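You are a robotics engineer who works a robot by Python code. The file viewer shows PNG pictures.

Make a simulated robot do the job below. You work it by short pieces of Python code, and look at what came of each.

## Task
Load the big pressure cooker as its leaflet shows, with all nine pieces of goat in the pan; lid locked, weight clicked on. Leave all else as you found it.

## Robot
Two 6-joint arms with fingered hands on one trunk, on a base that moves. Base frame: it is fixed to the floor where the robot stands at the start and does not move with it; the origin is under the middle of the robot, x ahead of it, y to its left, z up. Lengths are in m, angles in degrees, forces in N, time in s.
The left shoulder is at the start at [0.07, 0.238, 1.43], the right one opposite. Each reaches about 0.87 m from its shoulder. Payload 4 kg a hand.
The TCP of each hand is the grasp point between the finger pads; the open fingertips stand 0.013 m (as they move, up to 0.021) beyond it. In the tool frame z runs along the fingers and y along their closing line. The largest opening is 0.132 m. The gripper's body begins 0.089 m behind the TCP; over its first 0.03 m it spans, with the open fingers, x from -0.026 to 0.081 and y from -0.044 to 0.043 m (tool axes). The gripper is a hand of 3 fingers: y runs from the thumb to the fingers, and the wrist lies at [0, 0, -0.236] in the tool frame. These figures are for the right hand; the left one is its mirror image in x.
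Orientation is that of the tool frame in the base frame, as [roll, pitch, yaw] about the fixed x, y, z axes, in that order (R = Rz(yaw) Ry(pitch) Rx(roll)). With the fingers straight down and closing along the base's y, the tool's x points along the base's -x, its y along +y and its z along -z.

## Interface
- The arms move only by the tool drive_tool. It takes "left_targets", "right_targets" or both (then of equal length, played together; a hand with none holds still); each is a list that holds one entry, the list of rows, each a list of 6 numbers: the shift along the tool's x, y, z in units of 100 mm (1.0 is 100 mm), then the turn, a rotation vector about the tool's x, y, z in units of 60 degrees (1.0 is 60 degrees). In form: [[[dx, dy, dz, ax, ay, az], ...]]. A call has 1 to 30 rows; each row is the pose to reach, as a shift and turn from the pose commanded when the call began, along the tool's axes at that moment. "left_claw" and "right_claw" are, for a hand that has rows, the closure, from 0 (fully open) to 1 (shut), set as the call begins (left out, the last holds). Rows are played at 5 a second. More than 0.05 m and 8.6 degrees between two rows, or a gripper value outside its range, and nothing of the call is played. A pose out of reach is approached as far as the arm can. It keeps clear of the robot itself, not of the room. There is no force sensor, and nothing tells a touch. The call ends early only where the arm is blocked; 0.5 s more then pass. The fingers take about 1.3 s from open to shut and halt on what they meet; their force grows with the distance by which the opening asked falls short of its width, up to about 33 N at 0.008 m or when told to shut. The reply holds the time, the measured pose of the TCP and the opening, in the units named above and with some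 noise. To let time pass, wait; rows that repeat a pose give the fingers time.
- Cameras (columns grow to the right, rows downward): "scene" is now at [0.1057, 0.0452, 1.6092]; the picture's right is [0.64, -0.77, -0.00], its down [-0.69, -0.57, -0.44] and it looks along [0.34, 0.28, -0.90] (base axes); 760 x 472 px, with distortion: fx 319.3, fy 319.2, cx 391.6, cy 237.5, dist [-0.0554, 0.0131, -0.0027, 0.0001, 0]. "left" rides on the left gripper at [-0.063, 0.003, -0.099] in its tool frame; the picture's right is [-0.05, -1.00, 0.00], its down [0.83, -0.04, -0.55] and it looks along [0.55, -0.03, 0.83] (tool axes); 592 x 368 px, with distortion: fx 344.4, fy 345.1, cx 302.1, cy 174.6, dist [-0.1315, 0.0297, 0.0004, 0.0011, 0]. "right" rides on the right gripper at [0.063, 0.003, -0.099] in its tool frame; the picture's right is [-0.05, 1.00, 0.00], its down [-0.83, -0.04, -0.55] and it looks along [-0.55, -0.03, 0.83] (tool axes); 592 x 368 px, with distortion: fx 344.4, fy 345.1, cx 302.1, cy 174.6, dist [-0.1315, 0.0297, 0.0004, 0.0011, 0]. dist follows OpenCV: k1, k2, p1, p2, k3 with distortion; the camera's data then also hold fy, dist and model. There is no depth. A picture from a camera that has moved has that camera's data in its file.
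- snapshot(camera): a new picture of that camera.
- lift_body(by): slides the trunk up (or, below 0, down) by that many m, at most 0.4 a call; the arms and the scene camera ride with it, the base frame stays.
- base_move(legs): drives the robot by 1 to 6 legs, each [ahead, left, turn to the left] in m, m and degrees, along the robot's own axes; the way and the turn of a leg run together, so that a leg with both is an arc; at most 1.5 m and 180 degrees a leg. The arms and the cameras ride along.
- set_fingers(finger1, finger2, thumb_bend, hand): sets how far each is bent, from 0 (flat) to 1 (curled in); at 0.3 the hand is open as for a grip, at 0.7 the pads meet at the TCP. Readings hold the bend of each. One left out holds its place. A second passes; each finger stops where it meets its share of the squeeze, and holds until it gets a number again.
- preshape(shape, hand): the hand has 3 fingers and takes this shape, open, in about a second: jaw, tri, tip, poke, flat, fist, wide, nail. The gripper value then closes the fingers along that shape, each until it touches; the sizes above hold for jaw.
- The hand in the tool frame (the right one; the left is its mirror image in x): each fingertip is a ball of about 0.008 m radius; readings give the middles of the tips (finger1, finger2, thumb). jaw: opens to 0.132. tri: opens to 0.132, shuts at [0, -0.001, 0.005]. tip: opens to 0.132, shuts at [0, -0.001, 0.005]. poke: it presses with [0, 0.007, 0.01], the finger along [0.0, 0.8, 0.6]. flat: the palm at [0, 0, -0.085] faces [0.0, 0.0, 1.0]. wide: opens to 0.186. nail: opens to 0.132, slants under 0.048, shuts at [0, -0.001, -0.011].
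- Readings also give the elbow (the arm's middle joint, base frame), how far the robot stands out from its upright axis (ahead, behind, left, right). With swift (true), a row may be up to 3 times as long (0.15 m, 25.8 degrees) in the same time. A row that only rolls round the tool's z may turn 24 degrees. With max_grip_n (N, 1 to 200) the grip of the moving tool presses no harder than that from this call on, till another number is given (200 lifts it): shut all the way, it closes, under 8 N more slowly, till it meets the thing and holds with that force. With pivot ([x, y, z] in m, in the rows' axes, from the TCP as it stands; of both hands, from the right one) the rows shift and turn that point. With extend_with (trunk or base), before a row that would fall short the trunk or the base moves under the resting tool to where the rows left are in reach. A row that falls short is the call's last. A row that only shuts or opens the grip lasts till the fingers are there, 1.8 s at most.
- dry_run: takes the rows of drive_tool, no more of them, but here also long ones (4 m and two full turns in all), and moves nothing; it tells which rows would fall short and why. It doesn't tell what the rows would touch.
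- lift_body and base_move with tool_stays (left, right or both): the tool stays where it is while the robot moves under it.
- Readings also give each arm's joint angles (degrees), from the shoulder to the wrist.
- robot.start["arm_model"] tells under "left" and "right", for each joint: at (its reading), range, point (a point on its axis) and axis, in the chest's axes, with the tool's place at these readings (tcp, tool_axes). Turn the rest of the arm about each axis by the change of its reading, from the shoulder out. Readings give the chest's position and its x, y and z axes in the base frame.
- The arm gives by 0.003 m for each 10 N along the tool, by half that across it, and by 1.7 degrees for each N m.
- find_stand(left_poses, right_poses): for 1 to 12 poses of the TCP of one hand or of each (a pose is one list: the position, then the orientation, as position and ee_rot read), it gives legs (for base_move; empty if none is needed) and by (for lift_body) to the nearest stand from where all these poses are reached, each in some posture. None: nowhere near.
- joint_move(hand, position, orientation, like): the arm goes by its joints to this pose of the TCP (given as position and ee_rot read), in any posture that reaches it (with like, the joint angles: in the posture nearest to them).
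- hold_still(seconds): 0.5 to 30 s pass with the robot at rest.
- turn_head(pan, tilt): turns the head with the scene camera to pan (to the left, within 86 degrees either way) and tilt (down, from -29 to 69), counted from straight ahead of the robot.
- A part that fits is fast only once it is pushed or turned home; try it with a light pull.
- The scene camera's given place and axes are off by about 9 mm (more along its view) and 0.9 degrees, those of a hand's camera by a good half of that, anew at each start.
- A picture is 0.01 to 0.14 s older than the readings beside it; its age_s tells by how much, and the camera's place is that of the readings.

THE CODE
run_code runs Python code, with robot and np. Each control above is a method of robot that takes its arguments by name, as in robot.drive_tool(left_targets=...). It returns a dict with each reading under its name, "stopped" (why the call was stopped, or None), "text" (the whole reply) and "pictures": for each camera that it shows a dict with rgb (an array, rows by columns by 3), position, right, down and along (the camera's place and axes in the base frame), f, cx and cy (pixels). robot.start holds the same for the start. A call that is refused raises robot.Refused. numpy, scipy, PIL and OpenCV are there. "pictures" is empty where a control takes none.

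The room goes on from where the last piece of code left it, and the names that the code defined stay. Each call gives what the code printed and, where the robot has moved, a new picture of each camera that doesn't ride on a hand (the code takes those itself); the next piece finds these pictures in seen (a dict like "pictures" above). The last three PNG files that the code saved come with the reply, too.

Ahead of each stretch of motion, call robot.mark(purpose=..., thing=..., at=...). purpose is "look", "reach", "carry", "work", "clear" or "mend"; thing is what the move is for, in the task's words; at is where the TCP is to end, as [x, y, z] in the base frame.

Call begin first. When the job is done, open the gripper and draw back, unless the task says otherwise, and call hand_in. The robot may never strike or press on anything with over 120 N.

Request:
begin()

```text
The code runs in /workdir/runs/start0.
time_s: 0.0
left_position: [0.3369, 0.4254, 0.9937]
left_ee_rot: [-180.0, -0.1, -180.0]
left_finger_gap: 0.1321
left_shape: jaw
left_bend: [0.3, 0.3, 0.3]
left_fingertips: [[-0.0118, 0.0738, 0.0046], [0.0125, 0.0745, 0.0053], [-0.0007, -0.0751, 0.0044]]
left_joint angles: [-24.4, 69.0, 0.0, 117.8, 60.5, -77.6, 116.5]
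left_elbow: [0.0489, 0.5397, 1.3108]
right_position: [0.5444, -0.2364, 1.0304]
right_ee_rot: [-180.0, 0.1, 179.9]
right_finger_gap: 0.1322
right_shape: jaw
right_bend: [0.3, 0.3, 0.3]
right_fingertips: [[0.0114, 0.074, 0.0045], [-0.0114, 0.0733, 0.0048], [-0.001, -0.0748, 0.0041]]
right_joint angles: [27.5, 0.0, 0.0, 88.0, 0.0, -115.3, -90.0]
right_elbow: [0.2447, -0.2383, 1.1604]
trunk travel left (down, up): [-0.875, 0.065]
robot x, y, heading: [0.0011, -0.0, 0.1]
stands out: [0.583, 0.235, 0.615, 0.322]
chest position: [0.0029, 0.001, 1.4293]
chest axes: [[1.0, 0.0, -0.0021], [0.0, 1.0, -0.001], [0.0021, 0.001, 1.0]]
head pan, tilt: [39.7, 63.6]
at 0 s; pictures: scene
```

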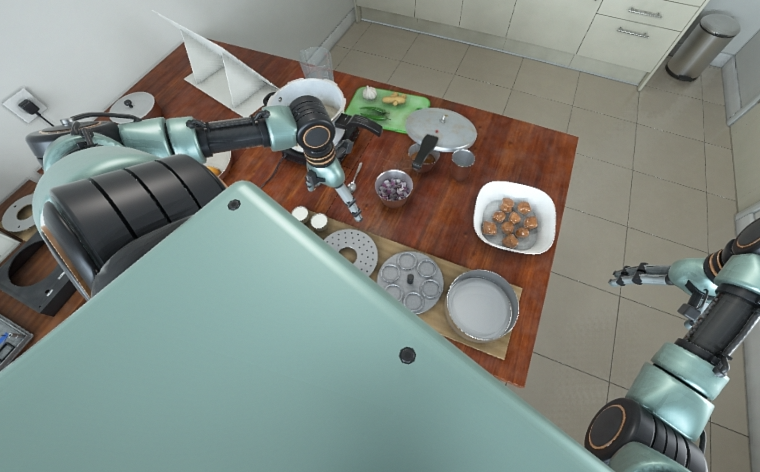

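```python
from PIL import Image
import cv2, json
print(robot.start.keys())
print(robot.start['text'] if 'text' in robot.start else '')
def save(p,name,scale=2,crop=None):
    im=p['rgb']
    if crop: im=im[crop[1]:crop[3],crop[0]:crop[2]]
    im=cv2.resize(np.ascontiguousarray(im),None,fx=scale,fy=scale,interpolation=cv2.INTER_CUBIC)
    Image.fromarray(im).save(name)
s=robot.snapshot(camera='scene'); 
print(s['pictures'].keys(), {k:v for k,v in s['pictures']['scene'].items() if k!='rgb'})
S0=s['pictures']['scene']
save(S0,'s0.png',3,(100,0,620,400))
l=robot.snapshot(camera='left')['pictures']['left']; save(l,'l.png')
r=robot.snapshot(camera='right')['pictures']['right']; save(r,'r.png')
print(json.dumps(robot.start['arm_model'],default=str))
```

```text
dict_keys(['stopped', 'text', 'time_s', 'left_position', 'left_ee_rot', 'left_finger_gap', 'left_shape', 'left_bend', 'left_fingertips', 'left_joint angles', 'left_elbow', 'right_position', 'right_ee_rot', 'right_finger_gap', 'right_shape', 'right_bend', 'right_fingertips', 'right_joint angles', 'right_elbow', 'trunk travel left (down, up)', 'robot x, y, heading', 'stands out', 'chest position', 'chest axes', 'head pan, tilt', 'pictures', 'arm_model'])
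time_s: 0.0
left_position: [0.3369, 0.4254, 0.9937]
left_ee_rot: [-180.0, -0.1, -180.0]
left_finger_gap: 0.1321
left_shape: jaw
left_bend: [0.3, 0.3, 0.3]
left_fingertips: [[-0.0118, 0.0738, 0.0046], [0.0125, 0.0745, 0.0053], [-0.0007, -0.0751, 0.0044]]
left_joint angles: [-24.4, 69.0, 0.0, 117.8, 60.5, -77.6, 116.5]
left_elbow: [0.0489, 0.5397, 1.3108]
right_position: [0.5444, -0.2364, 1.0304]
right_ee_rot: [-180.0, 0.1, 179.9]
right_finger_gap: 0.1322
right_shape: jaw
right_bend: [0.3, 0.3, 0.3]
right_fingertips: [[0.0114, 0.074, 0.0045], [-0.0114, 0.0733, 0.0048], [-0.001, -0.0748, 0.0041]]
right_joint angles: [27.5, 0.0, 0.0, 88.0, 0.0, -115.3, -90.0]
right_elbow: [0.2447, -0.2383, 1.1604]
trunk travel left (down, up): [-0.875, 0.065]
robot x, y, heading: [0.0011, -0.0, 0.1]
stands out: [0.583, 0.235, 0.615, 0.322]
chest position: [0.0029, 0.001, 1.4293]
chest axes: [[1.0, 0.0, -0.0021], [0.0, 1.0, -0.001], [0.0021, 0.001, 1.0]]
head pan, tilt: [39.7, 63.6]
dict_keys(['scene']) {'position': array([0.1057, 0.0452, 1.6092]), 'right': array([ 6.392e-01, -7.690e-01, -6.000e-04]), 'down': array([-0.6894, -0.5728, -0.4434]), 'along': array([ 0.3407,  0.2838, -0.8963]), 'f': 319.3, 'cx': 391.6, 'cy': 237.5, 'fy': 319.2, 'dist': array([-0.0554,  0.0131, -0.0027,  0.0001,  0.    ]), 'model': 'radial', 'age_s': 0.114}
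{"left": {"at": [-24.4, 69.04, 0.0, 117.83, 60.49, -77.64, 116.5], "range": [[-66.0, 170.0], [-23.0, 147.0], [0.0, 0.0], [2.0, 144.0], [-164.0, 164.0], [-115.0, 115.0], [-172.0, 172.0]], "point": [[0.0671, 0.1664, 0.0007], [0.0671, 0.2362, 0.0008], [0.0529, 0.3261, -0.0305], [0.0472, 0.5357, -0.1157], [0.1443, 0.5164, -0.1515], [0.332, 0.423, -0.1969], [0.3321, 0.423, -0.2519]], "axis": [[0.0, -1.0, -0.001], [0.9115, 0.0004, -0.4113], [0.0, 0.0, 0.0], [-0.3841, -0.3569, -0.8515], [-0.8748, 0.4357, 0.2119], [-0.4463, -0.8949, -0.0021], [-0.0028, -0.0009, 1.0]], "slides": [false, false, false, false, false, false, false], "tcp": [0.3326, 0.4232, -0.4333], "tool_axes": [[-1.0, 0.0001, -0.0028], [0.0001, 1.0, 0.0009], [0.0028, 0.0009, -1.0]]}, "right": {"at": [27.48, 0.02, 0.0, 88.03, 0.02, -115.32, -89.97], "range": [[-66.0, 170.0], [-23.0, 147.0], [0.0, 0.0], [2.0, 144.0], [-164.0, 164.0], [-115.0, 115.0], [-172.0, 172.0]], "point": [[0.0671, -0.1693, 0.0004], [0.0671, -0.2391, 0.0003], [0.1116, -0.239, -0.0849], [0.2421, -0.2389, -0.2699], [0.346, -0.239, -0.2532], [0.5395, -0.239, -0.1604], [0.5397, -0.239, -0.2154]], "axis": [[0.0, -1.0, -0.001], [-0.8862, 0.0005, -0.4633], [0.0, 0.0, 0.0], [-0.0001, -1.0, -0.0007], [0.9016, -0.0004, 0.4325], [0.0, -1.0, -0.001], [0.0054, 0.001, -1.0]], "slides": [false, false, false, false, false, false, false], "tcp": [0.5407, -0.2388, -0.3967], "tool_axes": [[-1.0, 0.0005, -0.0054], [0.0005, 1.0, 0.001], [0.0054, 0.001, -1.0]]}}
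at 0 s; pictures: s0.png, l.png, r.png
```

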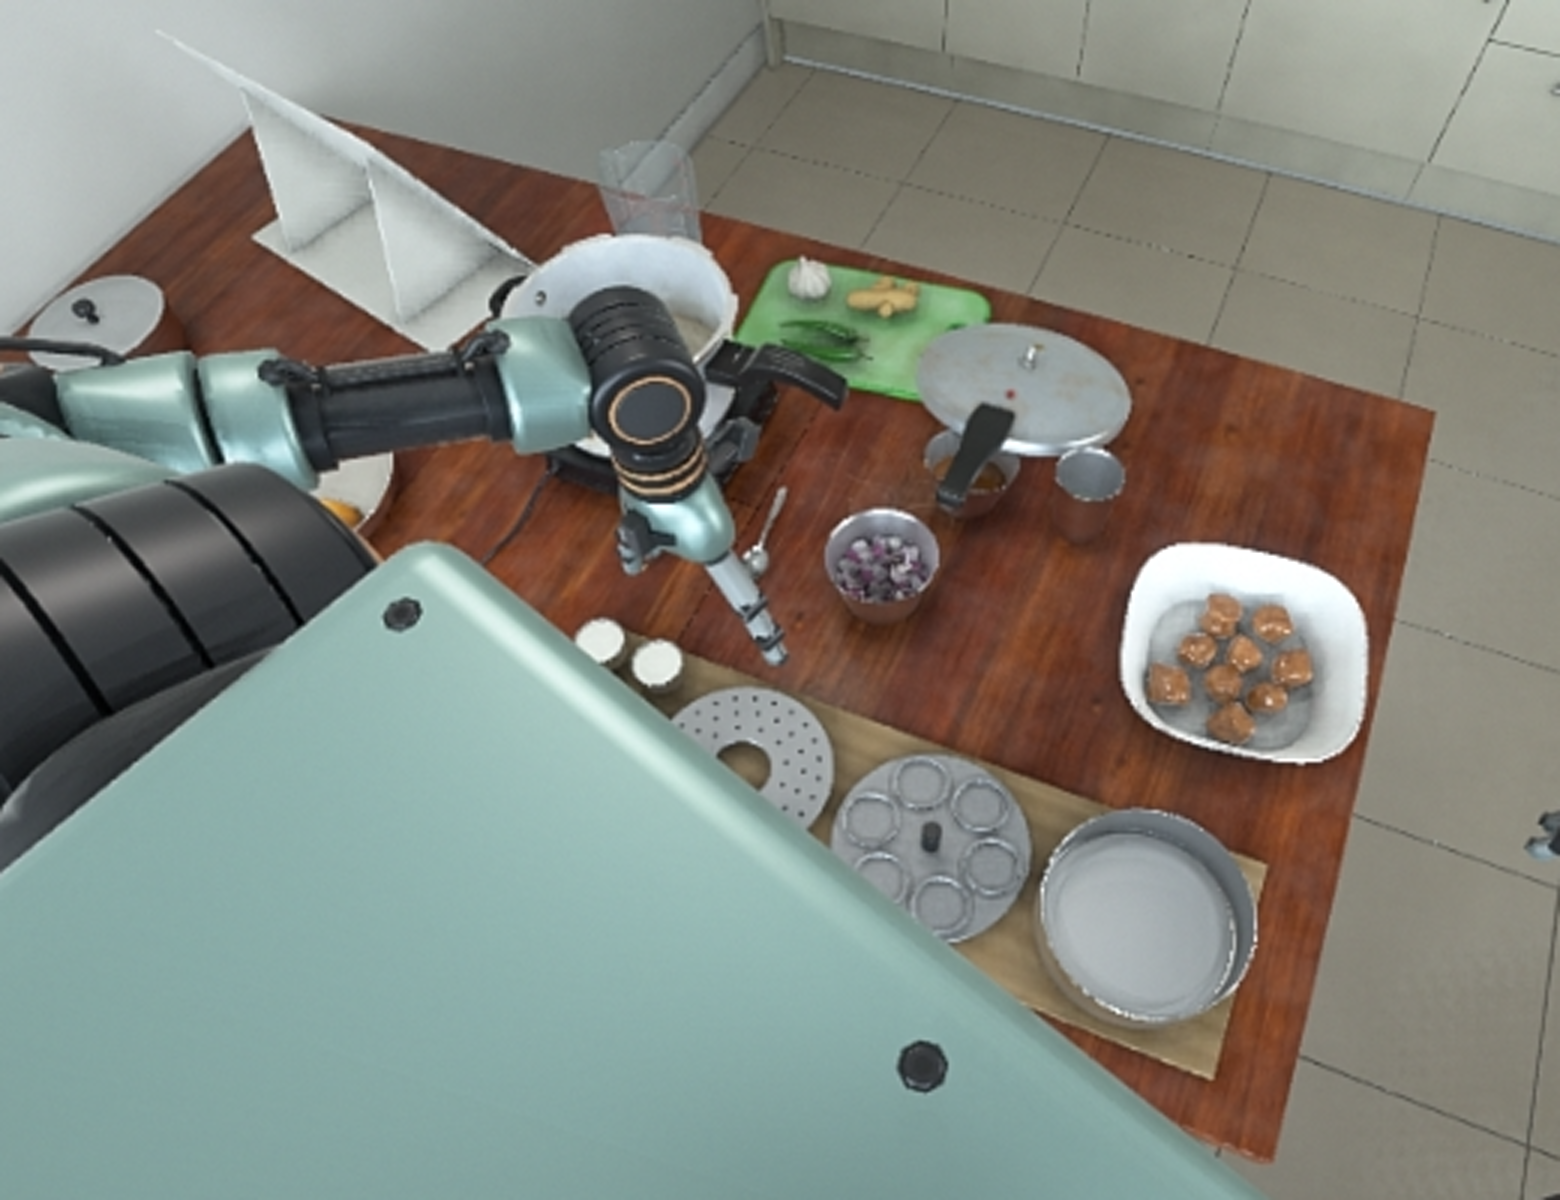

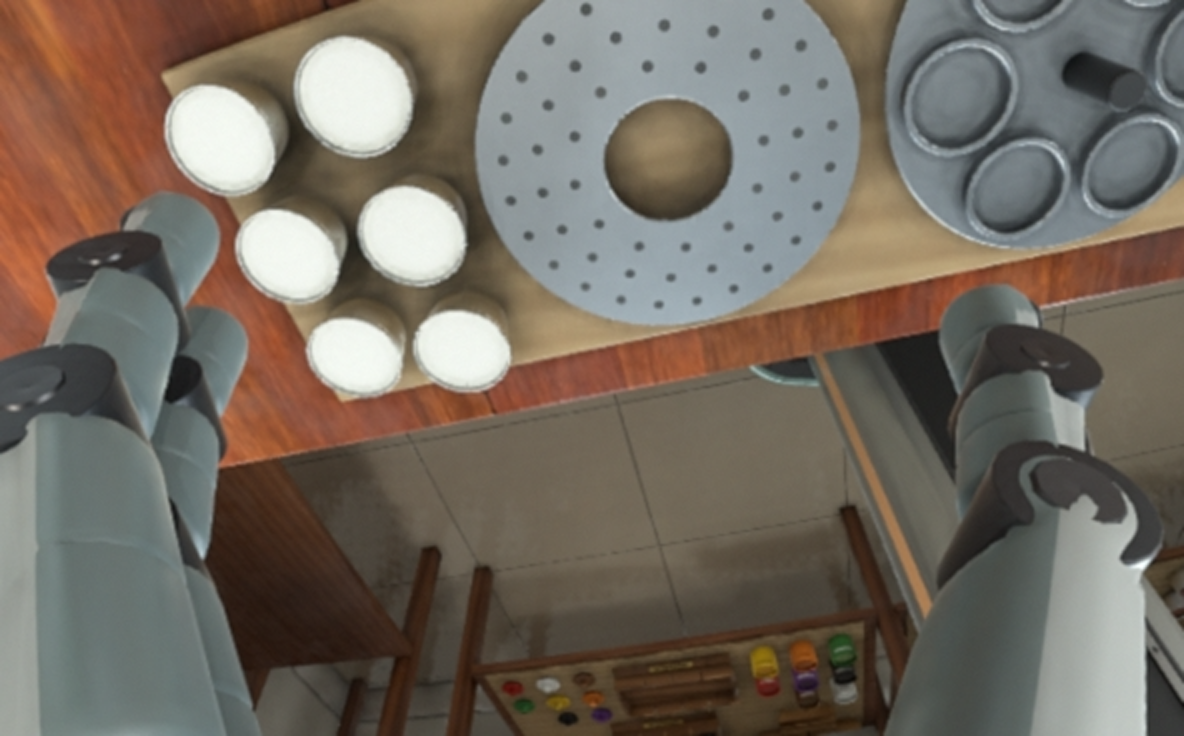

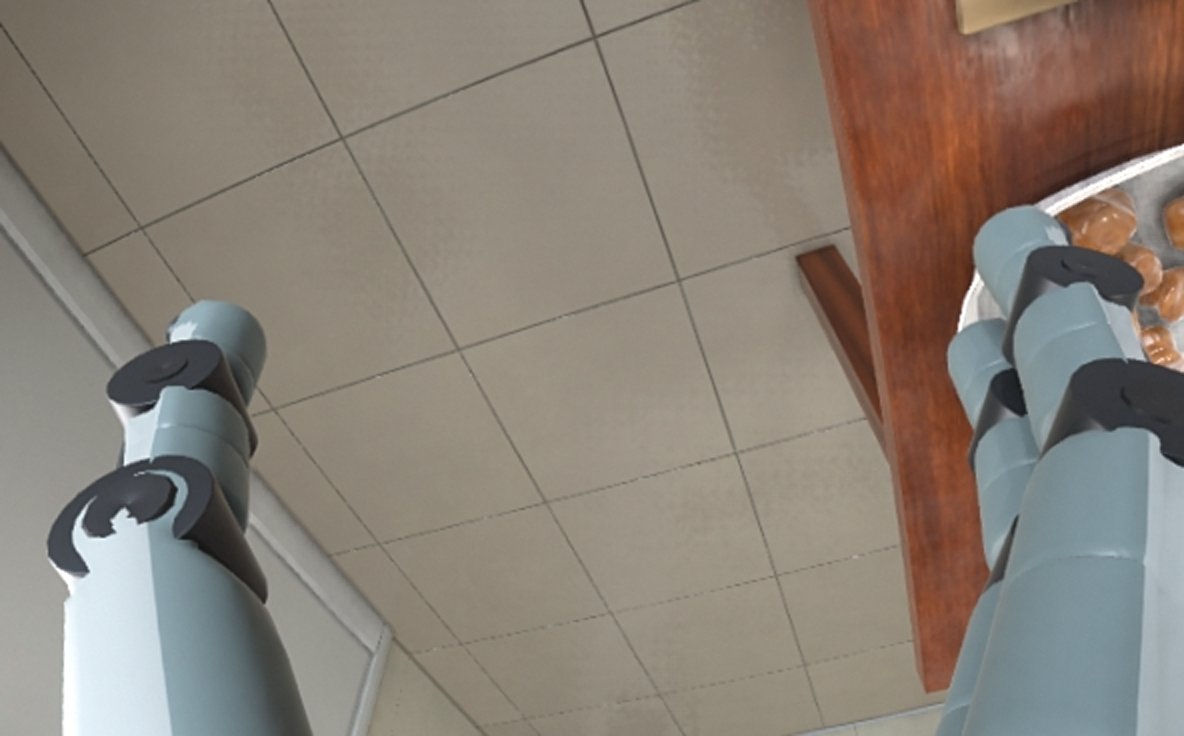

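```python
from scipy.spatial.transform import Rotation as Rot
def Kof(p):
    return np.array([[p['f'],0,p['cx']],[0,p.get('fy',p['f']),p['cy']],[0,0,1.]]), np.array(p.get('dist',np.zeros(5)),float)
def Rc(p): return np.stack([p['right'],p['down'],p['along']],1)
def ray(p,u,v):
    K,d=Kof(p)
    x=cv2.undistortPointsIter(np.array([[[u,v]]],float),K,d,None,None,(cv2.TERM_CRITERIA_COUNT|cv2.TERM_CRITERIA_EPS,50,1e-9))[0,0]
    r=Rc(p)@np.array([x[0],x[1],1.]); return np.array(p['position'],float), r/np.linalg.norm(r)
def onz(p,u,v,z):
    o,r=ray(p,u,v); return o+r*(z-o[2])/r[2]
def proj(p,X):
    K,d=Kof(p); X=np.atleast_2d(np.array(X,float))
    Xc=(X-p['position'])@Rc(p)
    uv,_=cv2.projectPoints(Xc,np.zeros(3),np.zeros(3),K,d); return uv[:,0]
def tri(obs):
    A=np.zeros((3,3));b=np.zeros(3); rs=[]
    for p,u,v in obs:
        o,r=ray(p,u,v); M=np.eye(3)-np.outer(r,r); A+=M;b+=M@o; rs.append((o,M))
    X=np.linalg.solve(A,b); return X,[round(float(np.linalg.norm(M@(X-o))),4) for o,M in rs]
L0=l;R0=r
np.set_printoptions(precision=4,suppress=True)
def s3(x,y): return 100+x/3,y/3
print('trivet hole',tri([(S0,*s3(742,768)),(L0,668/2,158/2)]))
print('stand knob',tri([(S0,*s3(930,831)),(L0,1125/2,88/2)]))
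print('cup',tri([(S0,*s3(657,662)),(L0,354/2,96/2)]))
print('cup',tri([(S0,*s3(600,641)),(L0,220/2,139/2)]))
print('matcorner',tri([(S0,*s3(1267,863)),(R0,962/2,32/2)]))
robot.mark(purpose='look',thing='leaflet',at=robot.start['left_position'])
o=robot.turn_head(pan=60,tilt=45)
print(o['text'])
```

```text
trivet hole (array([0.2966, 0.3845, 0.7528]), [0.0094, 0.0094])
stand knob (array([0.3543, 0.1908, 0.7921]), [0.0024, 0.0024])
cup (array([0.3249, 0.5291, 0.7703]), [0.0127, 0.0127])
cup (array([0.3054, 0.5883, 0.7823]), [0.0151, 0.0151])
matcorner (array([ 0.5361, -0.0618,  0.7759]), [0.0036, 0.0036])
time_s: 1.2
left_position: [0.3369, 0.4256, 0.9938]
left_ee_rot: [-180.0, -0.1, -180.0]
left_finger_gap: 0.1321
left_shape: jaw
left_bend: [0.3, 0.3, 0.3]
left_fingertips: [[-0.0118, 0.0738, 0.0046], [0.0125, 0.0745, 0.0053], [-0.0007, -0.0751, 0.0044]]
left_joint angles: [-24.4, 69.1, 0.0, 117.7, 60.6, -77.6, 116.4]
left_elbow: [0.0489, 0.5397, 1.3108]
right_position: [0.544, -0.2368, 1.0306]
right_ee_rot: [-180.0, 0.0, 179.9]
right_finger_gap: 0.1322
right_shape: jaw
right_bend: [0.3, 0.3, 0.3]
right_fingertips: [[0.0114, 0.074, 0.0045], [-0.0114, 0.0733, 0.0048], [-0.001, -0.0748, 0.0041]]
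right_joint angles: [27.5, 0.0, 0.0, 88.1, 0.0, -115.4, -90.0]
right_elbow: [0.2447, -0.2383, 1.1604]
trunk travel left (down, up): [-0.875, 0.065]
robot x, y, heading: [0.0011, -0.0, 0.1]
stands out: [0.583, 0.235, 0.615, 0.323]
chest position: [0.003, 0.001, 1.4293]
chest axes: [[1.0, 0.0, -0.0021], [0.0, 1.0, -0.001], [0.0021, 0.001, 1.0]]
head pan, tilt: [60.0, 45.1]
at 1 s; pictures: scene
```

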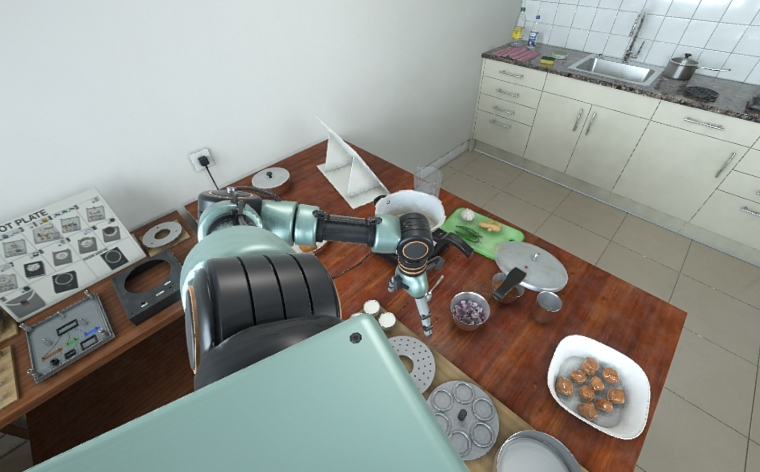

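```python
S1=seen['scene']
save(S1,'s1.png',4,(240,100,600,340))
save(S1,'s1b.png',4,(0,140,260,420))
zt=0.76
for n,(x,y) in dict(c_far_right=(1435,412),c_near_right=(1272,1160),c_far_left=(300,115),stand_foot=(253,237),stand_foot2=(440,350),bowl=(1245,670),pan=(1140,930),lid=(1025,385),onion=(882,590),tumbler=(1080,520),hotplate=(560,475),plate=(340,480),smalllid=(100,320),jug=(660,250)).items():
    print(n,onz(S0,*s3(x,y),zt))
print(tri([(S0,*s3(157,32)),(S1,316,117)]))
```

```text
c_far_right [1.1656 0.0535 0.76  ]
c_near_right [ 0.3212 -0.1976  0.76  ]
c_far_left [0.644  1.6144 0.76  ]
stand_foot [0.441  1.4279 0.76  ]
stand_foot2 [0.4688 1.0496 0.76  ]
bowl [0.7064 0.0545 0.76  ]
pan [ 0.4128 -0.0077  0.76  ]
lid [0.8799 0.4553 0.76  ]
onion [0.5443 0.4005 0.76  ]
tumbler [0.7549 0.2913 0.76  ]
hotplate [0.4311 0.782  0.76  ]
plate [0.2643 0.9757 0.76  ]
smalllid [0.2203 1.4502 0.76  ]
jug [0.7706 0.9674 0.76  ]
(array([0.4451, 1.2949, 1.0728]), [0.008, 0.008])
at 1 s; pictures: s1.png, s1b.png
```

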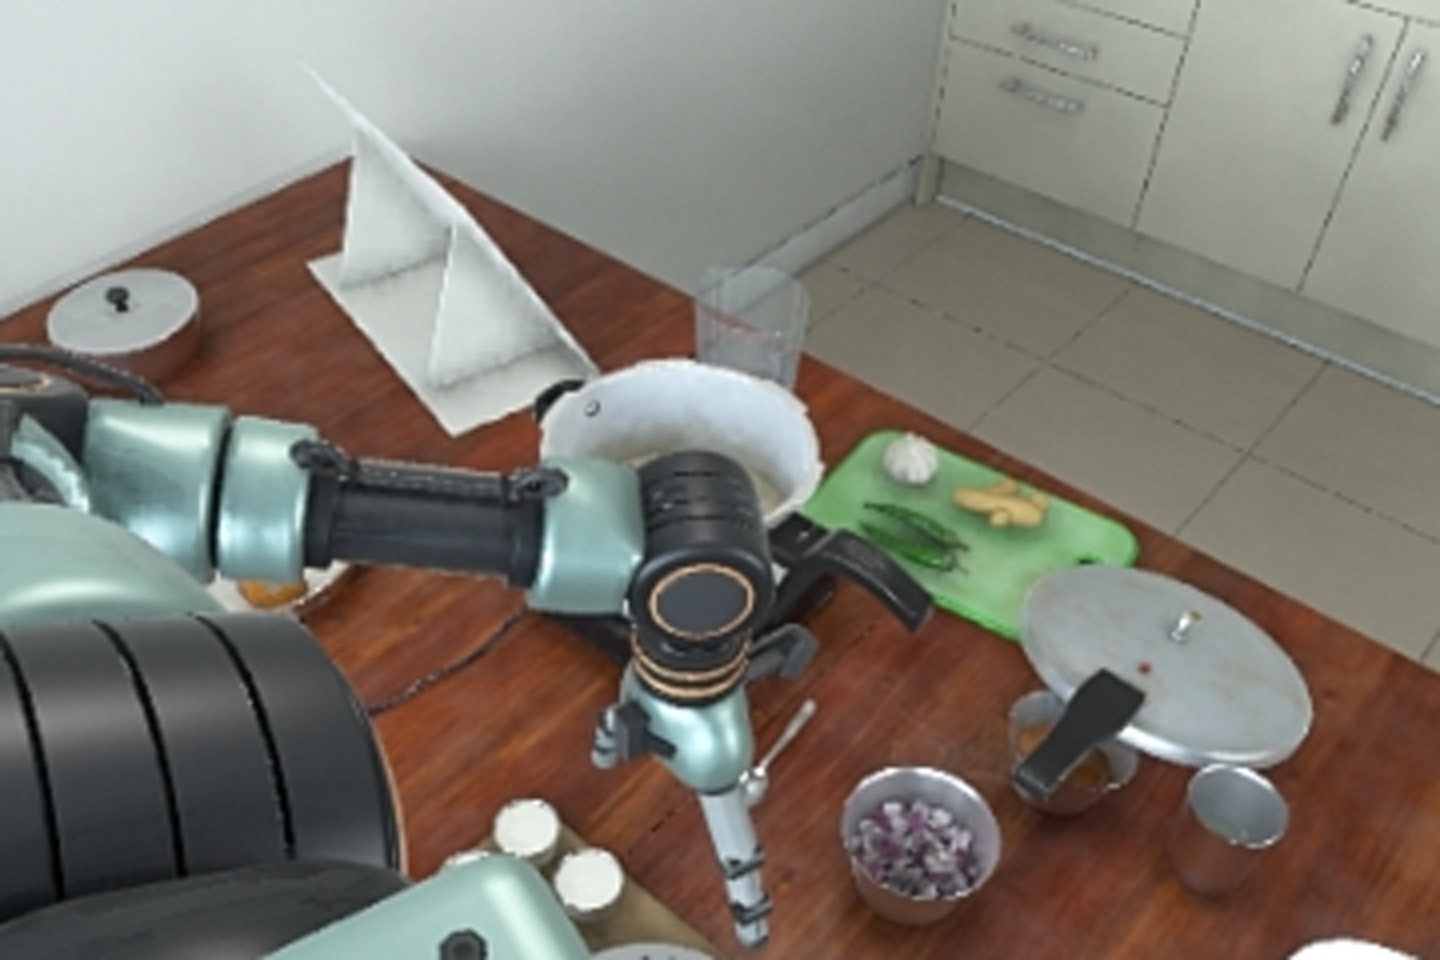

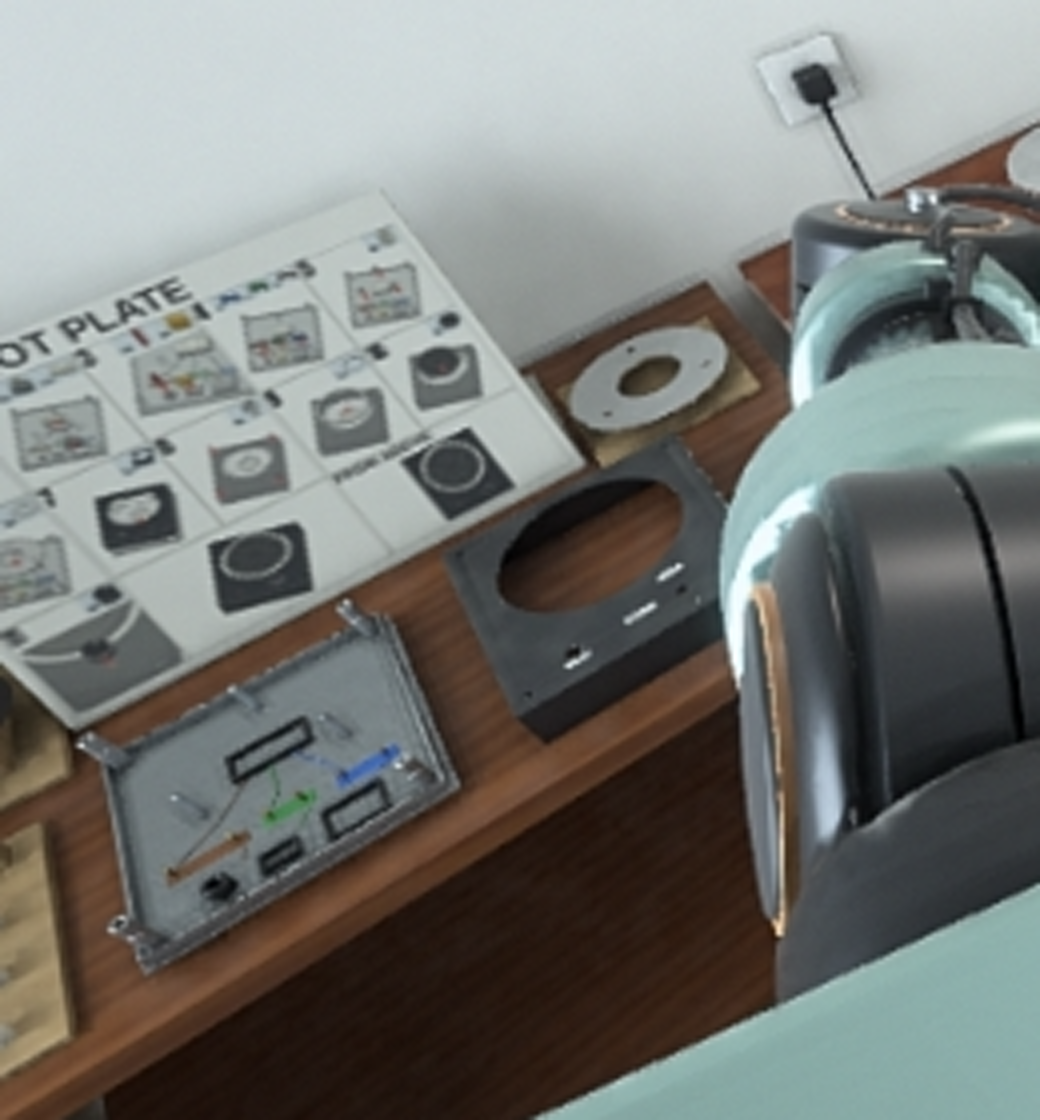

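```python
robot.mark(purpose='look',thing='way round the table',at=robot.start['left_position'])
o=robot.turn_head(pan=-25,tilt=48)
S2=robot.snapshot(camera='scene')['pictures']['scene']
save(S2,'s2.png',2)
for n,(x,y) in dict(cab_left=(358,20),cab_right=(637,88),bin=(680,75),wall1=(722,70),wall2=(745,330),wall3=(735,200)).items():
    print(n,onz(S0,x,y,0))
```

```text
cab_left [2.1585 2.1349 0.    ]
cab_right [ 2.8949 -0.0777  0.    ]
bin [ 3.2871 -0.2937  0.    ]
wall1 [ 3.5882 -0.5451  0.    ]
wall2 [ 1.4659 -1.19    0.    ]
wall3 [ 2.2911 -0.9407  0.    ]
at 3 s; pictures: scene, s2.png
```

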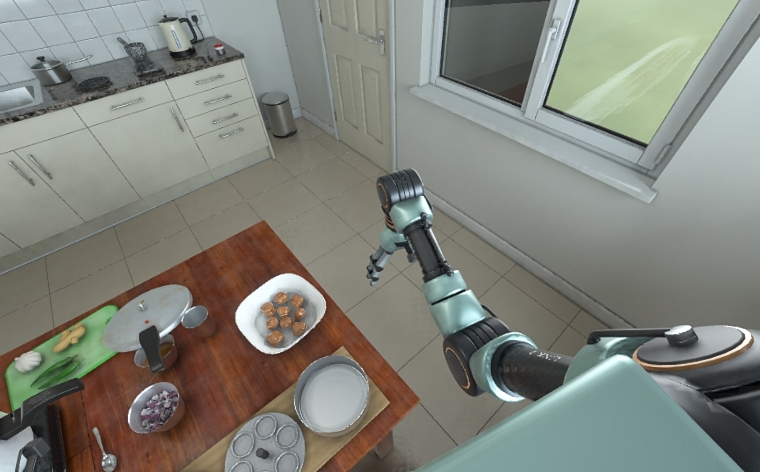

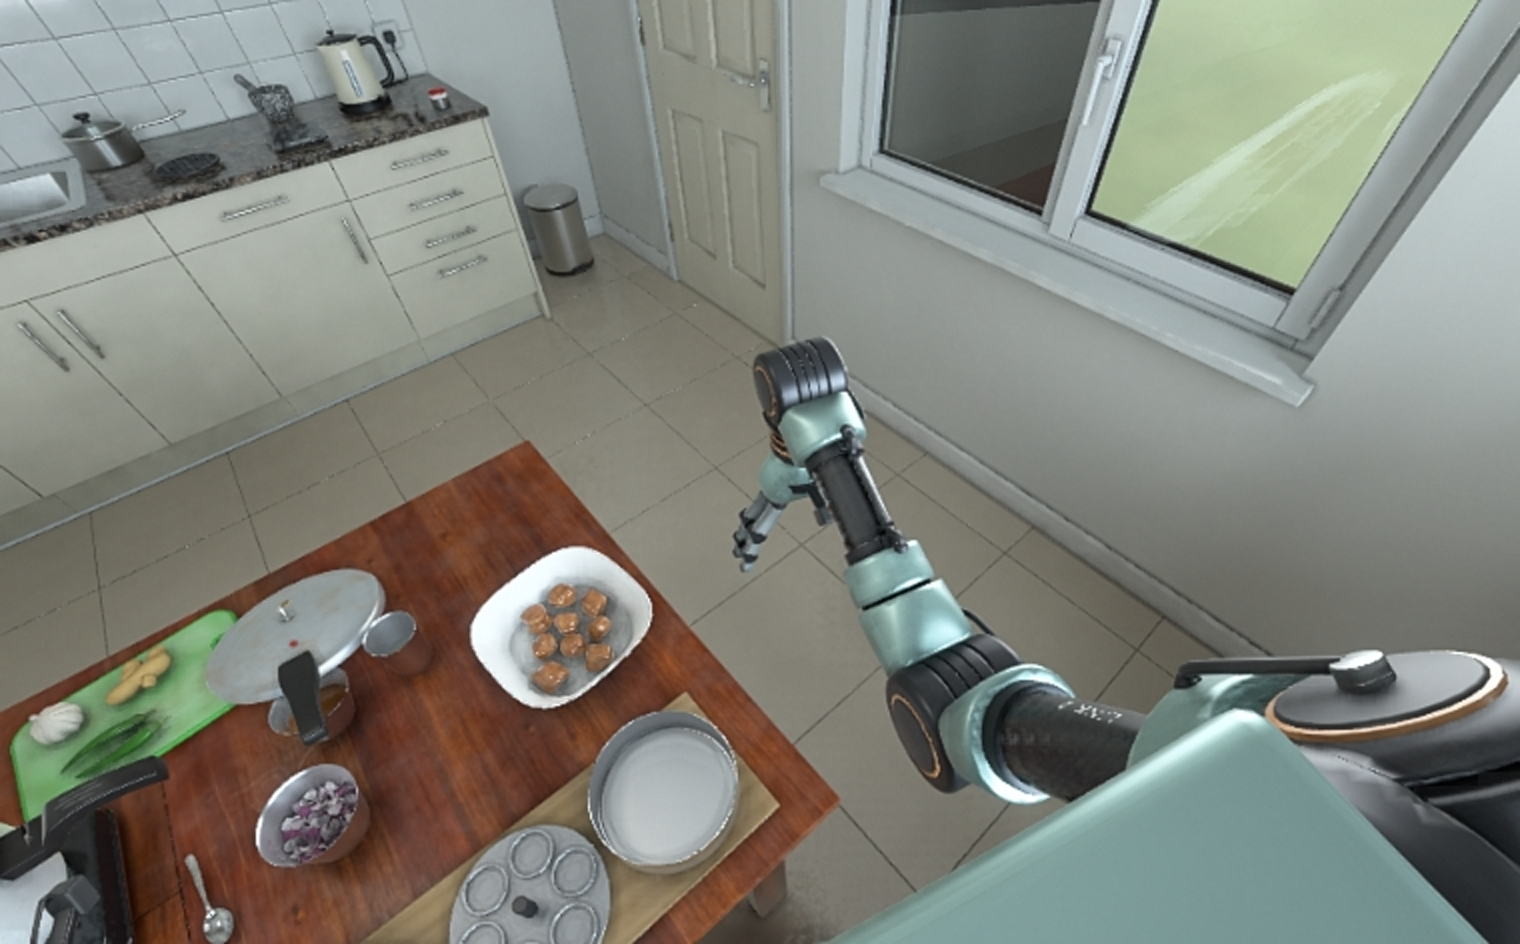

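```python
def ortho(p,z,x0,x1,y0,y1,res=0.002):
    # top view: up = +x, left = +y
    xs=np.arange(x1,x0,-res); ys=np.arange(y1,y0,-res)
    X,Y=np.meshgrid(xs,ys,indexing='ij')
    P=np.stack([X,Y,np.full_like(X,z)],-1).reshape(-1,3)
    Xc=(P-p['position'])@Rc(p)
    K,d=Kof(p)
    zc=np.maximum(Xc[:,2],1e-6); a=Xc[:,0]/zc;b=Xc[:,1]/zc; r2=a*a+b*b
    k=1+d[0]*r2+d[1]*r2*r2
    u=K[0,0]*(a*k+2*d[2]*a*b+d[3]*(r2+2*a*a))+K[0,2]; v=K[1,1]*(b*k+d[2]*(r2+2*b*b)+2*d[3]*a*b)+K[1,2]
    bad=(Xc[:,2]<0.02)|(r2>3); u[bad]=-10
    return cv2.remap(np.ascontiguousarray(p['rgb']),u.reshape(X.shape).astype(np.float32),v.reshape(X.shape).astype(np.float32),cv2.INTER_CUBIC)
def grid(im,x0,x1,y0,y1,res,step):
    im=im.copy()
    for x in np.arange(np.ceil(x0/step)*step,x1,step):
        r=int(round((x1-x)/res)); cv2.line(im,(0,r),(im.shape[1],r),(255,255,0),1); cv2.putText(im,'%.2f'%x,(2,r-2),0,0.45,(255,0,0),1)
    for y in np.arange(np.ceil(y0/step)*step,y1,step):
        c=int(round((y1-y)/res)); cv2.line(im,(c,0),(c,im.shape[0]),(255,255,0),1); cv2.putText(im,'%.2f'%y,(c+2,12),0,0.45,(255,0,0),1)
    return im
b=(-1.2,3.2,-2,2.2)
Image.fromarray(np.hstack([grid(ortho(p,0,*b,0.006),*b,0.006,0.5) for p in (S2,S1)])).save('floor.png')
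b=(-1.2,1.4,-0.6,1.8)
Image.fromarray(np.hstack([grid(ortho(p,0.76,*b,0.003),*b,0.003,0.2) for p in (S1,L0)])).save('tab.png')
```

```text
at 3 s; pictures: floor.png, tab.png
```

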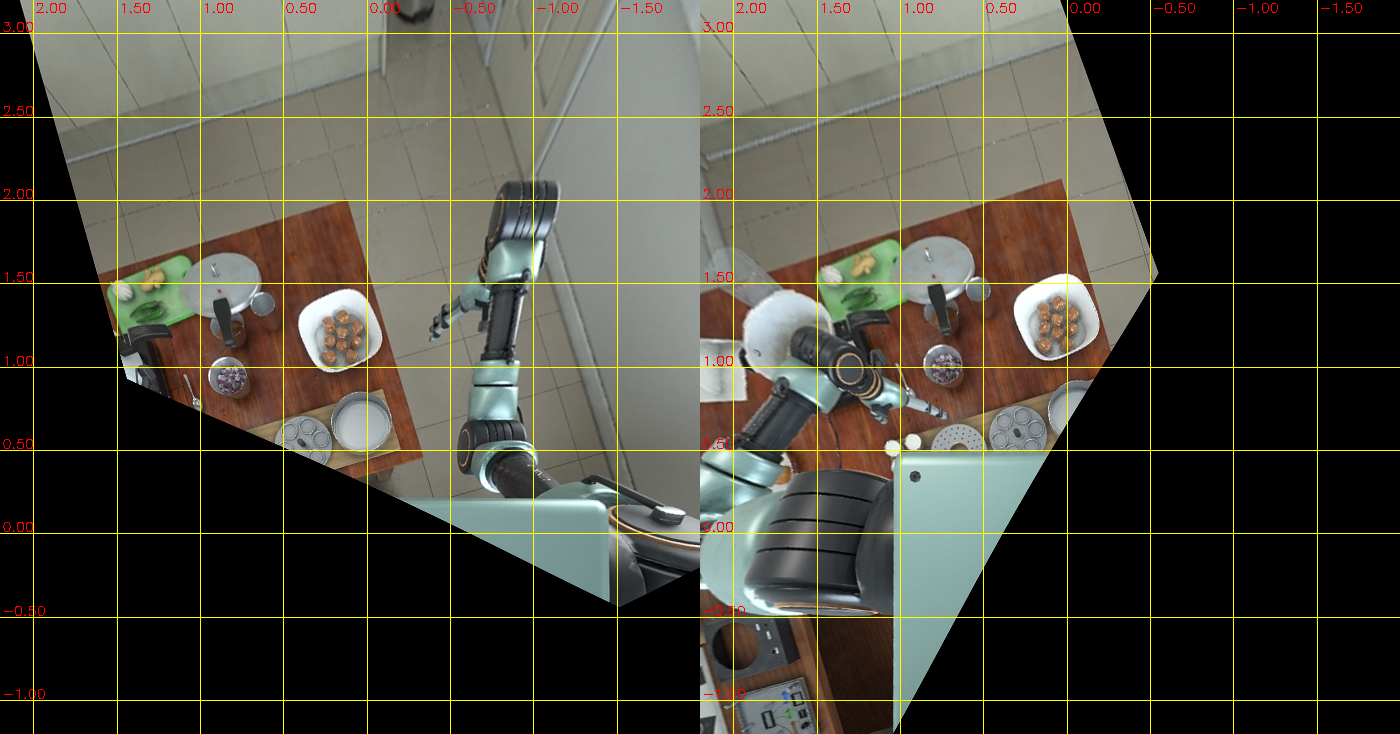

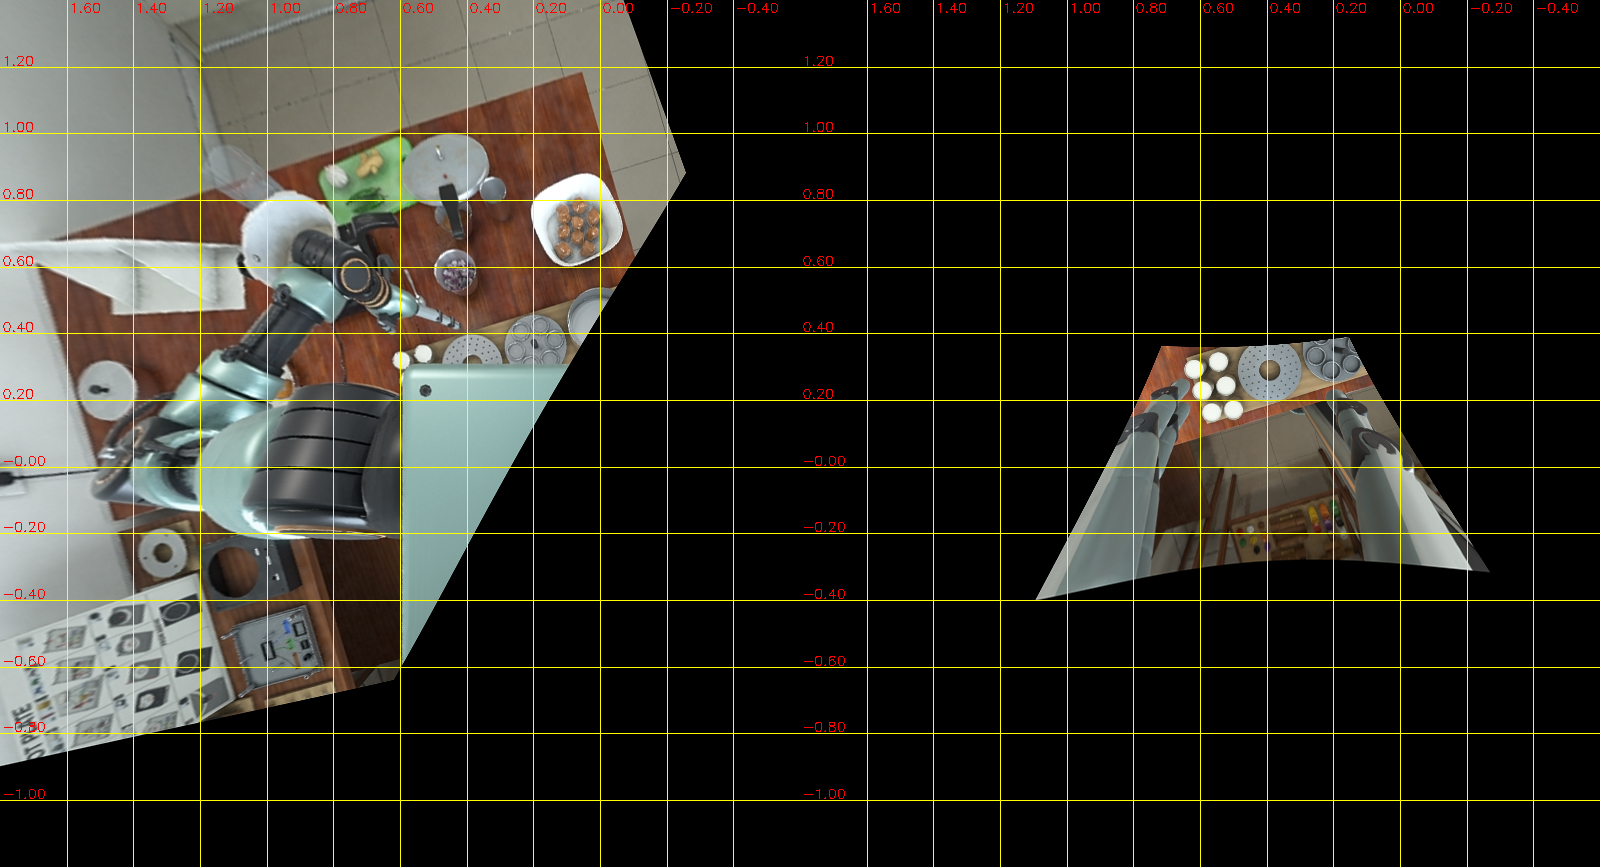

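```python
from scipy.spatial.transform import Slerp
ST={'o':o}
CMD={}
def upd(o): ST['o']=o; return o
def meas(h,o=None):
    o=o or ST['o']; return np.array(o[h+'_position'],float), Rot.from_euler('xyz',o[h+'_ee_rot'],degrees=True).as_matrix()
def eul(R): return Rot.from_matrix(R).as_euler('xyz',degrees=True)
def Rz(a): return Rot.from_euler('z',a,degrees=True).as_matrix()
def Ry(a): return Rot.from_euler('y',a,degrees=True).as_matrix()
def Rx(a): return Rot.from_euler('x',a,degrees=True).as_matrix()
DOWN=np.diag([-1.,1,-1])
def ang(Ra,Rb): return np.degrees(Rot.from_matrix(Ra.T@Rb).magnitude())
def plan(p0,R0,wps,step=0.04,astep=7.5,blend=0.04,n=None,ease=True):
    """wps: list of (p,R[,step]); returns list of poses on a corner-rounded path with eased ends"""
    P=[np.array(p0,float)];Rs=[R0];T=[0.]
    for w in wps:
        p=np.array(w[0],float) if w[0] is not None else P[-1]; R=w[1] if w[1] is not None else Rs[-1]
        st=w[2] if len(w)>2 else step
        T.append(T[-1]+max(np.linalg.norm(p-P[-1])/st,ang(Rs[-1],R)/astep,1e-3)); P.append(p);Rs.append(R)
    P=np.array(P);T=np.array(T); sl=Slerp(T,Rot.from_matrix(np.array(Rs)))
    tot=T[-1]
    w=1.5 if ease and tot>1.5 else 0.0   # moving-average window (rows): rounds corners, eases ends
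    N=n or max(1,int(np.ceil(tot+w-1e-6)))
    out=[]
    for i in range(1,N+1):
        t=(tot+w)*i/N
        ts=np.clip(t-np.linspace(0,w,9),0,tot)
        p=np.array([np.interp(ts,T,P[:,k]).mean() for k in range(3)])
        out.append((p,sl(ts).mean().as_matrix()))
    return out
def rows_of(p0,R0,poses):
    return [list(map(float,np.r_[R0.T@(p-p0)/0.1, np.degrees(Rot.from_matrix(R0.T@R).as_rotvec())/60])) for p,R in poses]
def base_of(h,use):
    return CMD[h] if (use=='cmd' and h in CMD) else meas(h)
def brief(o,hs=('left','right')):
    print('t',o['time_s'],'stopped',o['stopped'],'base',o['robot x, y, heading'],'chestz',o['chest position'][2])
    for h in hs: print(' ',h,o[h+'_position'],o[h+'_ee_rot'],'gap',o[h+'_finger_gap'],'q',o[h+'_joint angles'])
def go(h,wps,claw=None,use='meas',hold=0,quiet=False,step=0.04,astep=7.5,ease=True,**kw):
    p0,R0=base_of(h,use)
    poses=plan(p0,R0,wps,step,astep,ease=ease)
    poses=poses+[poses[-1]]*hold
    while poses:
        ch,poses=poses[:30],poses[30:]
        a={h+'_targets':[rows_of(p0,R0,ch)]}
        if claw is not None: a[h+'_claw']=float(claw)
        o=upd(robot.drive_tool(**a,**kw))
        p0,R0=ch[-1]; CMD[h]=(p0,R0)
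        if o['stopped']:
            CMD.pop(h); print(o['text']); break
    if not quiet: brief(o,(h,))
    return o
def dry(h,wps,use='meas',**kw):
    p0,R0=base_of(h,use)
    ps=[];lp,lR=p0,R0
    for w in wps:
        lp=np.array(w[0],float) if w[0] is not None else lp; lR=w[1] if w[1] is not None else lR; ps.append((lp,lR))
    o=robot.dry_run(**{h+'_targets':[rows_of(p0,R0,ps)]},**kw); return o['text']
def snap(c):
    o=upd(robot.snapshot(camera=c)); p=o['pictures'][c]; p['o']={k:v for k,v in o.items() if k!='pictures'}; p['cam']=c; return p
TH=np.radians(16.7); U=np.array([np.cos(TH),np.sin(TH)]); V=np.array([-np.sin(TH),np.cos(TH)])
def room(u,v): return u*U+v*V
def toroom(p): return np.array([np.dot(p[:2],U),np.dot(p[:2],V)])
def leg(a,b):
    """leg from base pose a=(x,y,hdg) to b, as an arc (constant twist)"""
    th=np.radians(a[2]); d=np.array(b[:2])-np.array(a[:2]); c,s=np.cos(th),np.sin(th)
    l=np.array([c*d[0]+s*d[1],-s*d[0]+c*d[1]]); dt=(b[2]-a[2]+180)%360-180; t=np.radians(dt)
    if abs(t)>1e-4:
        Vm=np.array([[np.sin(t),-(1-np.cos(t))],[1-np.cos(t),np.sin(t)]])/t; l=np.linalg.solve(Vm,l)
    return [float(l[0]),float(l[1]),float(dt)]
def drive(ps,**kw):
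    a=list(ST['o']['robot x, y, heading']); legs=[]
    for b in ps: legs.append(leg(a,b)); a=b
    print('legs',np.round(legs,3).tolist())
    o=upd(robot.base_move(legs=legs,**kw)); CMD.clear(); brief(o)
    if o['stopped']: print(o['text'])
    return o
upd(robot.snapshot(camera='scene'))
Rr=Ry(-22)@DOWN
print(Rr[:,2]); print(dry('right',[((0.44,-0.24,1.11),Rr)]))
robot.mark(purpose='look',thing='leaflet',at=[0.44,-0.24,1.11])
go('right',[((0.44,-0.24,1.11),Rr)])
drive([(0.10,-0.55,0.1),(0.72,-0.62,45)])
```

```text
[ 0.3746  0.     -0.9272]
Traceback (most recent call last):
  File "code6", line 80, in <module>
    print(Rr[:,2]); print(dry('right',[((0.44,-0.24,1.11),Rr)]))
                          ~~~^^^^^^^^^^^^^^^^^^^^^^^^^^^^^^^^^^
  File "code6", line 54, in dry
    p0,R0=base_of(h,use)
          ~~~~~~~^^^^^^^
  File "code6", line 35, in base_of
    return CMD[h] if (use=='cmd' and h in CMD) else meas(h)
                                                    ~~~~^^^
  File "code6", line 7, in meas
    o=o or ST['o']; return np.array(o[h+'_position'],float), Rot.from_euler('xyz',o[h+'_ee_rot'],degrees=True).as_matrix()
                                    ~^^^^^^^^^^^^^^^
KeyError: 'right_position'
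at 3 s; pictures: none, as the robot has not moved
```

```python
print(ST['o'].keys(), ST['o']['text'])
def snap(c):
    p=robot.snapshot(camera=c)['pictures'][c]; p['o']={k:v for k,v in ST['o'].items() if k!='pictures'}; p['cam']=c; return p
upd(o)
print(dry('right',[((0.44,-0.24,1.11),Rr)]))
robot.mark(purpose='look',thing='leaflet',at=[0.44,-0.24,1.11])
go('right',[((0.44,-0.24,1.11),Rr)])
drive([(0.10,-0.55,0.1),(0.72,-0.66,55)])
```

```text
dict_keys(['stopped', 'text', 'taken', 'pictures']) taken
right hand would fall short: row 1 (row 1: joint 5 at its end (1 is at the shoulder); short by 0.128 m and 21.0 degrees; the last pose is in reach with the trunk moved by 0.05 m; with extend_with the robot looks for a place from which the rows are in reach)
right fingertips at the last pose, as now bent (base frame): [[0.43, -0.167, 1.101], [0.453, -0.167, 1.11], [0.441, -0.316, 1.106]]
t 4.4 stopped None base [0.0011, -0.0, 0.1] chestz 1.4293
  right [0.5402, -0.238, 1.0335] [179.9, 1.7, -179.9] gap 0.1322 q [25.7, 0.3, 0.0, 91.3, 0.5, -115.2, -89.9]
legs [[0.098, -0.55, 0.0], [0.518, -0.399, 54.9]]
t 11.4 stopped None base [0.705, -0.6569, 55.1] chestz 1.4294
  left [0.5528, -0.1342, 0.9939] [-179.9, -0.1, -125.0] gap 0.1321 q [-24.4, 69.1, 0.0, 117.7, 60.7, -77.6, 116.4]
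  right [1.2128, -0.347, 1.0325] [179.9, 1.7, -125.0] gap 0.1322 q [25.8, 0.3, 0.0, 91.2, 0.4, -115.2, -89.9]
at 11 s; pictures: scene
```

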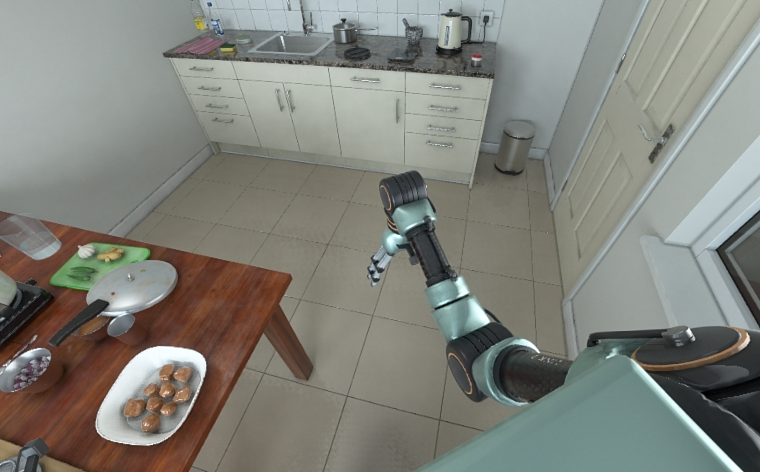

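```python
S3=snap('scene'); L3=snap('left'); R3=snap('right')
AM=robot.start['arm_model']
IDX=[0,1,3,4,5,6]
def fk_c(h,q,pts=False):
    m=AM[h]; R=np.eye(3); t=np.zeros(3); J=[]
    for i in IDX:
        a=np.array(m['axis'][i]);a=a/np.linalg.norm(a); c=np.array(m['point'][i])
        J.append((R@c+t,R@a))
        Ri=Rot.from_rotvec(a*np.radians(q[i]-m['at'][i])).as_matrix()
        t=t+R@(c-Ri@c); R=R@Ri
    p=R@np.array(m['tcp'])+t
    Rt=R@Rot.from_matrix(np.array(m['tool_axes']).T).as_matrix()
    return (p,Rt,J) if pts else (p,Rt)
def chest(o=None):
    o=o or ST['o']; return np.array(o['chest position'],float), Rot.from_matrix(np.array(o['chest axes']).T).as_matrix()
def chest_at(x,y,hd,z): return np.array([x,y,z])+Rz(hd)@np.array([0.002,0.001,0]), Rz(hd)
def fk(h,q,ch=None):
    c,Rch=ch or chest(); p,R=fk_c(h,q); return c+Rch@p,Rch@R
def ik(h,p,R,q0,ch=None,it=60,margin=0.):
    c,Rch=ch or chest(); pt=Rch.T@(np.array(p)-c); Rt=Rch.T@R
    q=np.array(q0,float); rg=np.array(AM[h]['range']); lo=rg[:,0].copy();hi=rg[:,1].copy(); lo[IDX]+=margin;hi[IDX]-=margin
    for k in range(it):
        pp,RR,J=fk_c(h,q,True)
        e=np.r_[pt-pp,0.25*Rot.from_matrix(Rt@RR.T).as_rotvec()]
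        if np.linalg.norm(e)<1e-4: break
        Jm=np.array([np.r_[np.cross(a,pp-c_),0.25*a] for c_,a in J]).T
        dq=np.degrees(Jm.T@np.linalg.solve(Jm@Jm.T+1e-4*np.eye(6),e))
        mx=np.abs(dq).max()
        if mx>20: dq*=20/mx
        q[IDX]+=dq; q=np.clip(q,lo,hi)
    pp,RR=fk_c(h,q)
    return q,np.linalg.norm(pt-pp),ang(RR,Rt)
def ik_all(h,p,R,ch=None,n=30):
    rng=np.random.default_rng(0); rg=np.array(AM[h]['range']); sols=[]
    for i in range(n):
        q,e,a=ik(h,p,R,rng.uniform(rg[:,0],rg[:,1]),ch)
        if e<1e-3 and a<0.3 and not any(np.abs(q-s).max()<3 for s in sols): sols.append(q)
    return sols
def marg(h,q):
    rg=np.array(AM[h]['range']); return min(min(q[i]-rg[i,0],rg[i,1]-q[i]) for i in IDX)
def check(h,wps,q0=None,start=None,ch=None,verbose=True,**kw):
    q=np.array(q0 if q0 is not None else ST['o'][h+'_joint angles'],float)
    p0,R0=start or fk(h,q,ch); ps=plan(p0,R0,wps,**kw); worst=0;mm=999;mj=0
    for i,(p,R) in enumerate(ps):
        q2,e,a=ik(h,p,R,q,ch); mj=max(mj,np.abs(q2-q).max()); q=q2; worst=max(worst,e+a*0.004); mm=min(mm,marg(h,q))
    if verbose: print('rows',len(ps),'worst %.4f margin %.1f maxjump %.1f'%(worst,mm,mj),'q_end',np.round(q,0))
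    return worst<0.003,q,mm
for h in('left','right'):
    p,R=fk(h,ST['o'][h+'_joint angles']); print(p,meas(h)[0],ang(R,meas(h)[1]))
    p,R,J=fk_c(h,np.zeros(7),True); print('zero',p,R[:,2]); print([ (np.round(a,3).tolist(),np.round(b,2).tolist()) for a,b in J])
save(S3,'s3.png',4,(0,190,300,472)); save(L3,'l3.png'); 
```

```text
[ 0.5512 -0.1373  0.9949] [ 0.5528 -0.1342  0.9939] 0.0547556945190709
zero [ 0.0688  0.237  -0.8716] [ 0.0018  0.0009 -1.    ]
[([0.067, 0.166, 0.001], [0.0, -1.0, -0.0]), ([0.067, 0.236, 0.001], [1.0, -0.0, 0.0]), ([0.098, 0.237, -0.32], [-0.0, -1.0, -0.0]), ([0.068, 0.237, -0.421], [-0.0, -0.0, 1.0]), ([0.068, 0.237, -0.635], [-0.0, -1.0, -0.0]), ([0.068, 0.237, -0.69], [-0.0, -0.0, 1.0])]
[ 1.2119 -0.3506  1.0346] [ 1.2128 -0.347   1.0325] 0.10588042170731471
zero [ 0.0688 -0.2382 -0.872 ] [ 0.0021  0.001  -1.    ]
[([0.067, -0.169, 0.0], [0.0, -1.0, -0.0]), ([0.067, -0.239, 0.0], [-1.0, 0.0, -0.0]), ([0.098, -0.239, -0.32], [0.0, -1.0, -0.0]), ([0.068, -0.239, -0.421], [0.0, 0.0, -1.0]), ([0.068, -0.238, -0.636], [0.0, -1.0, -0.0]), ([0.068, -0.238, -0.691], [0.0, 0.0, -1.0])]
at 11 s; pictures: s3.png, l3.png
```

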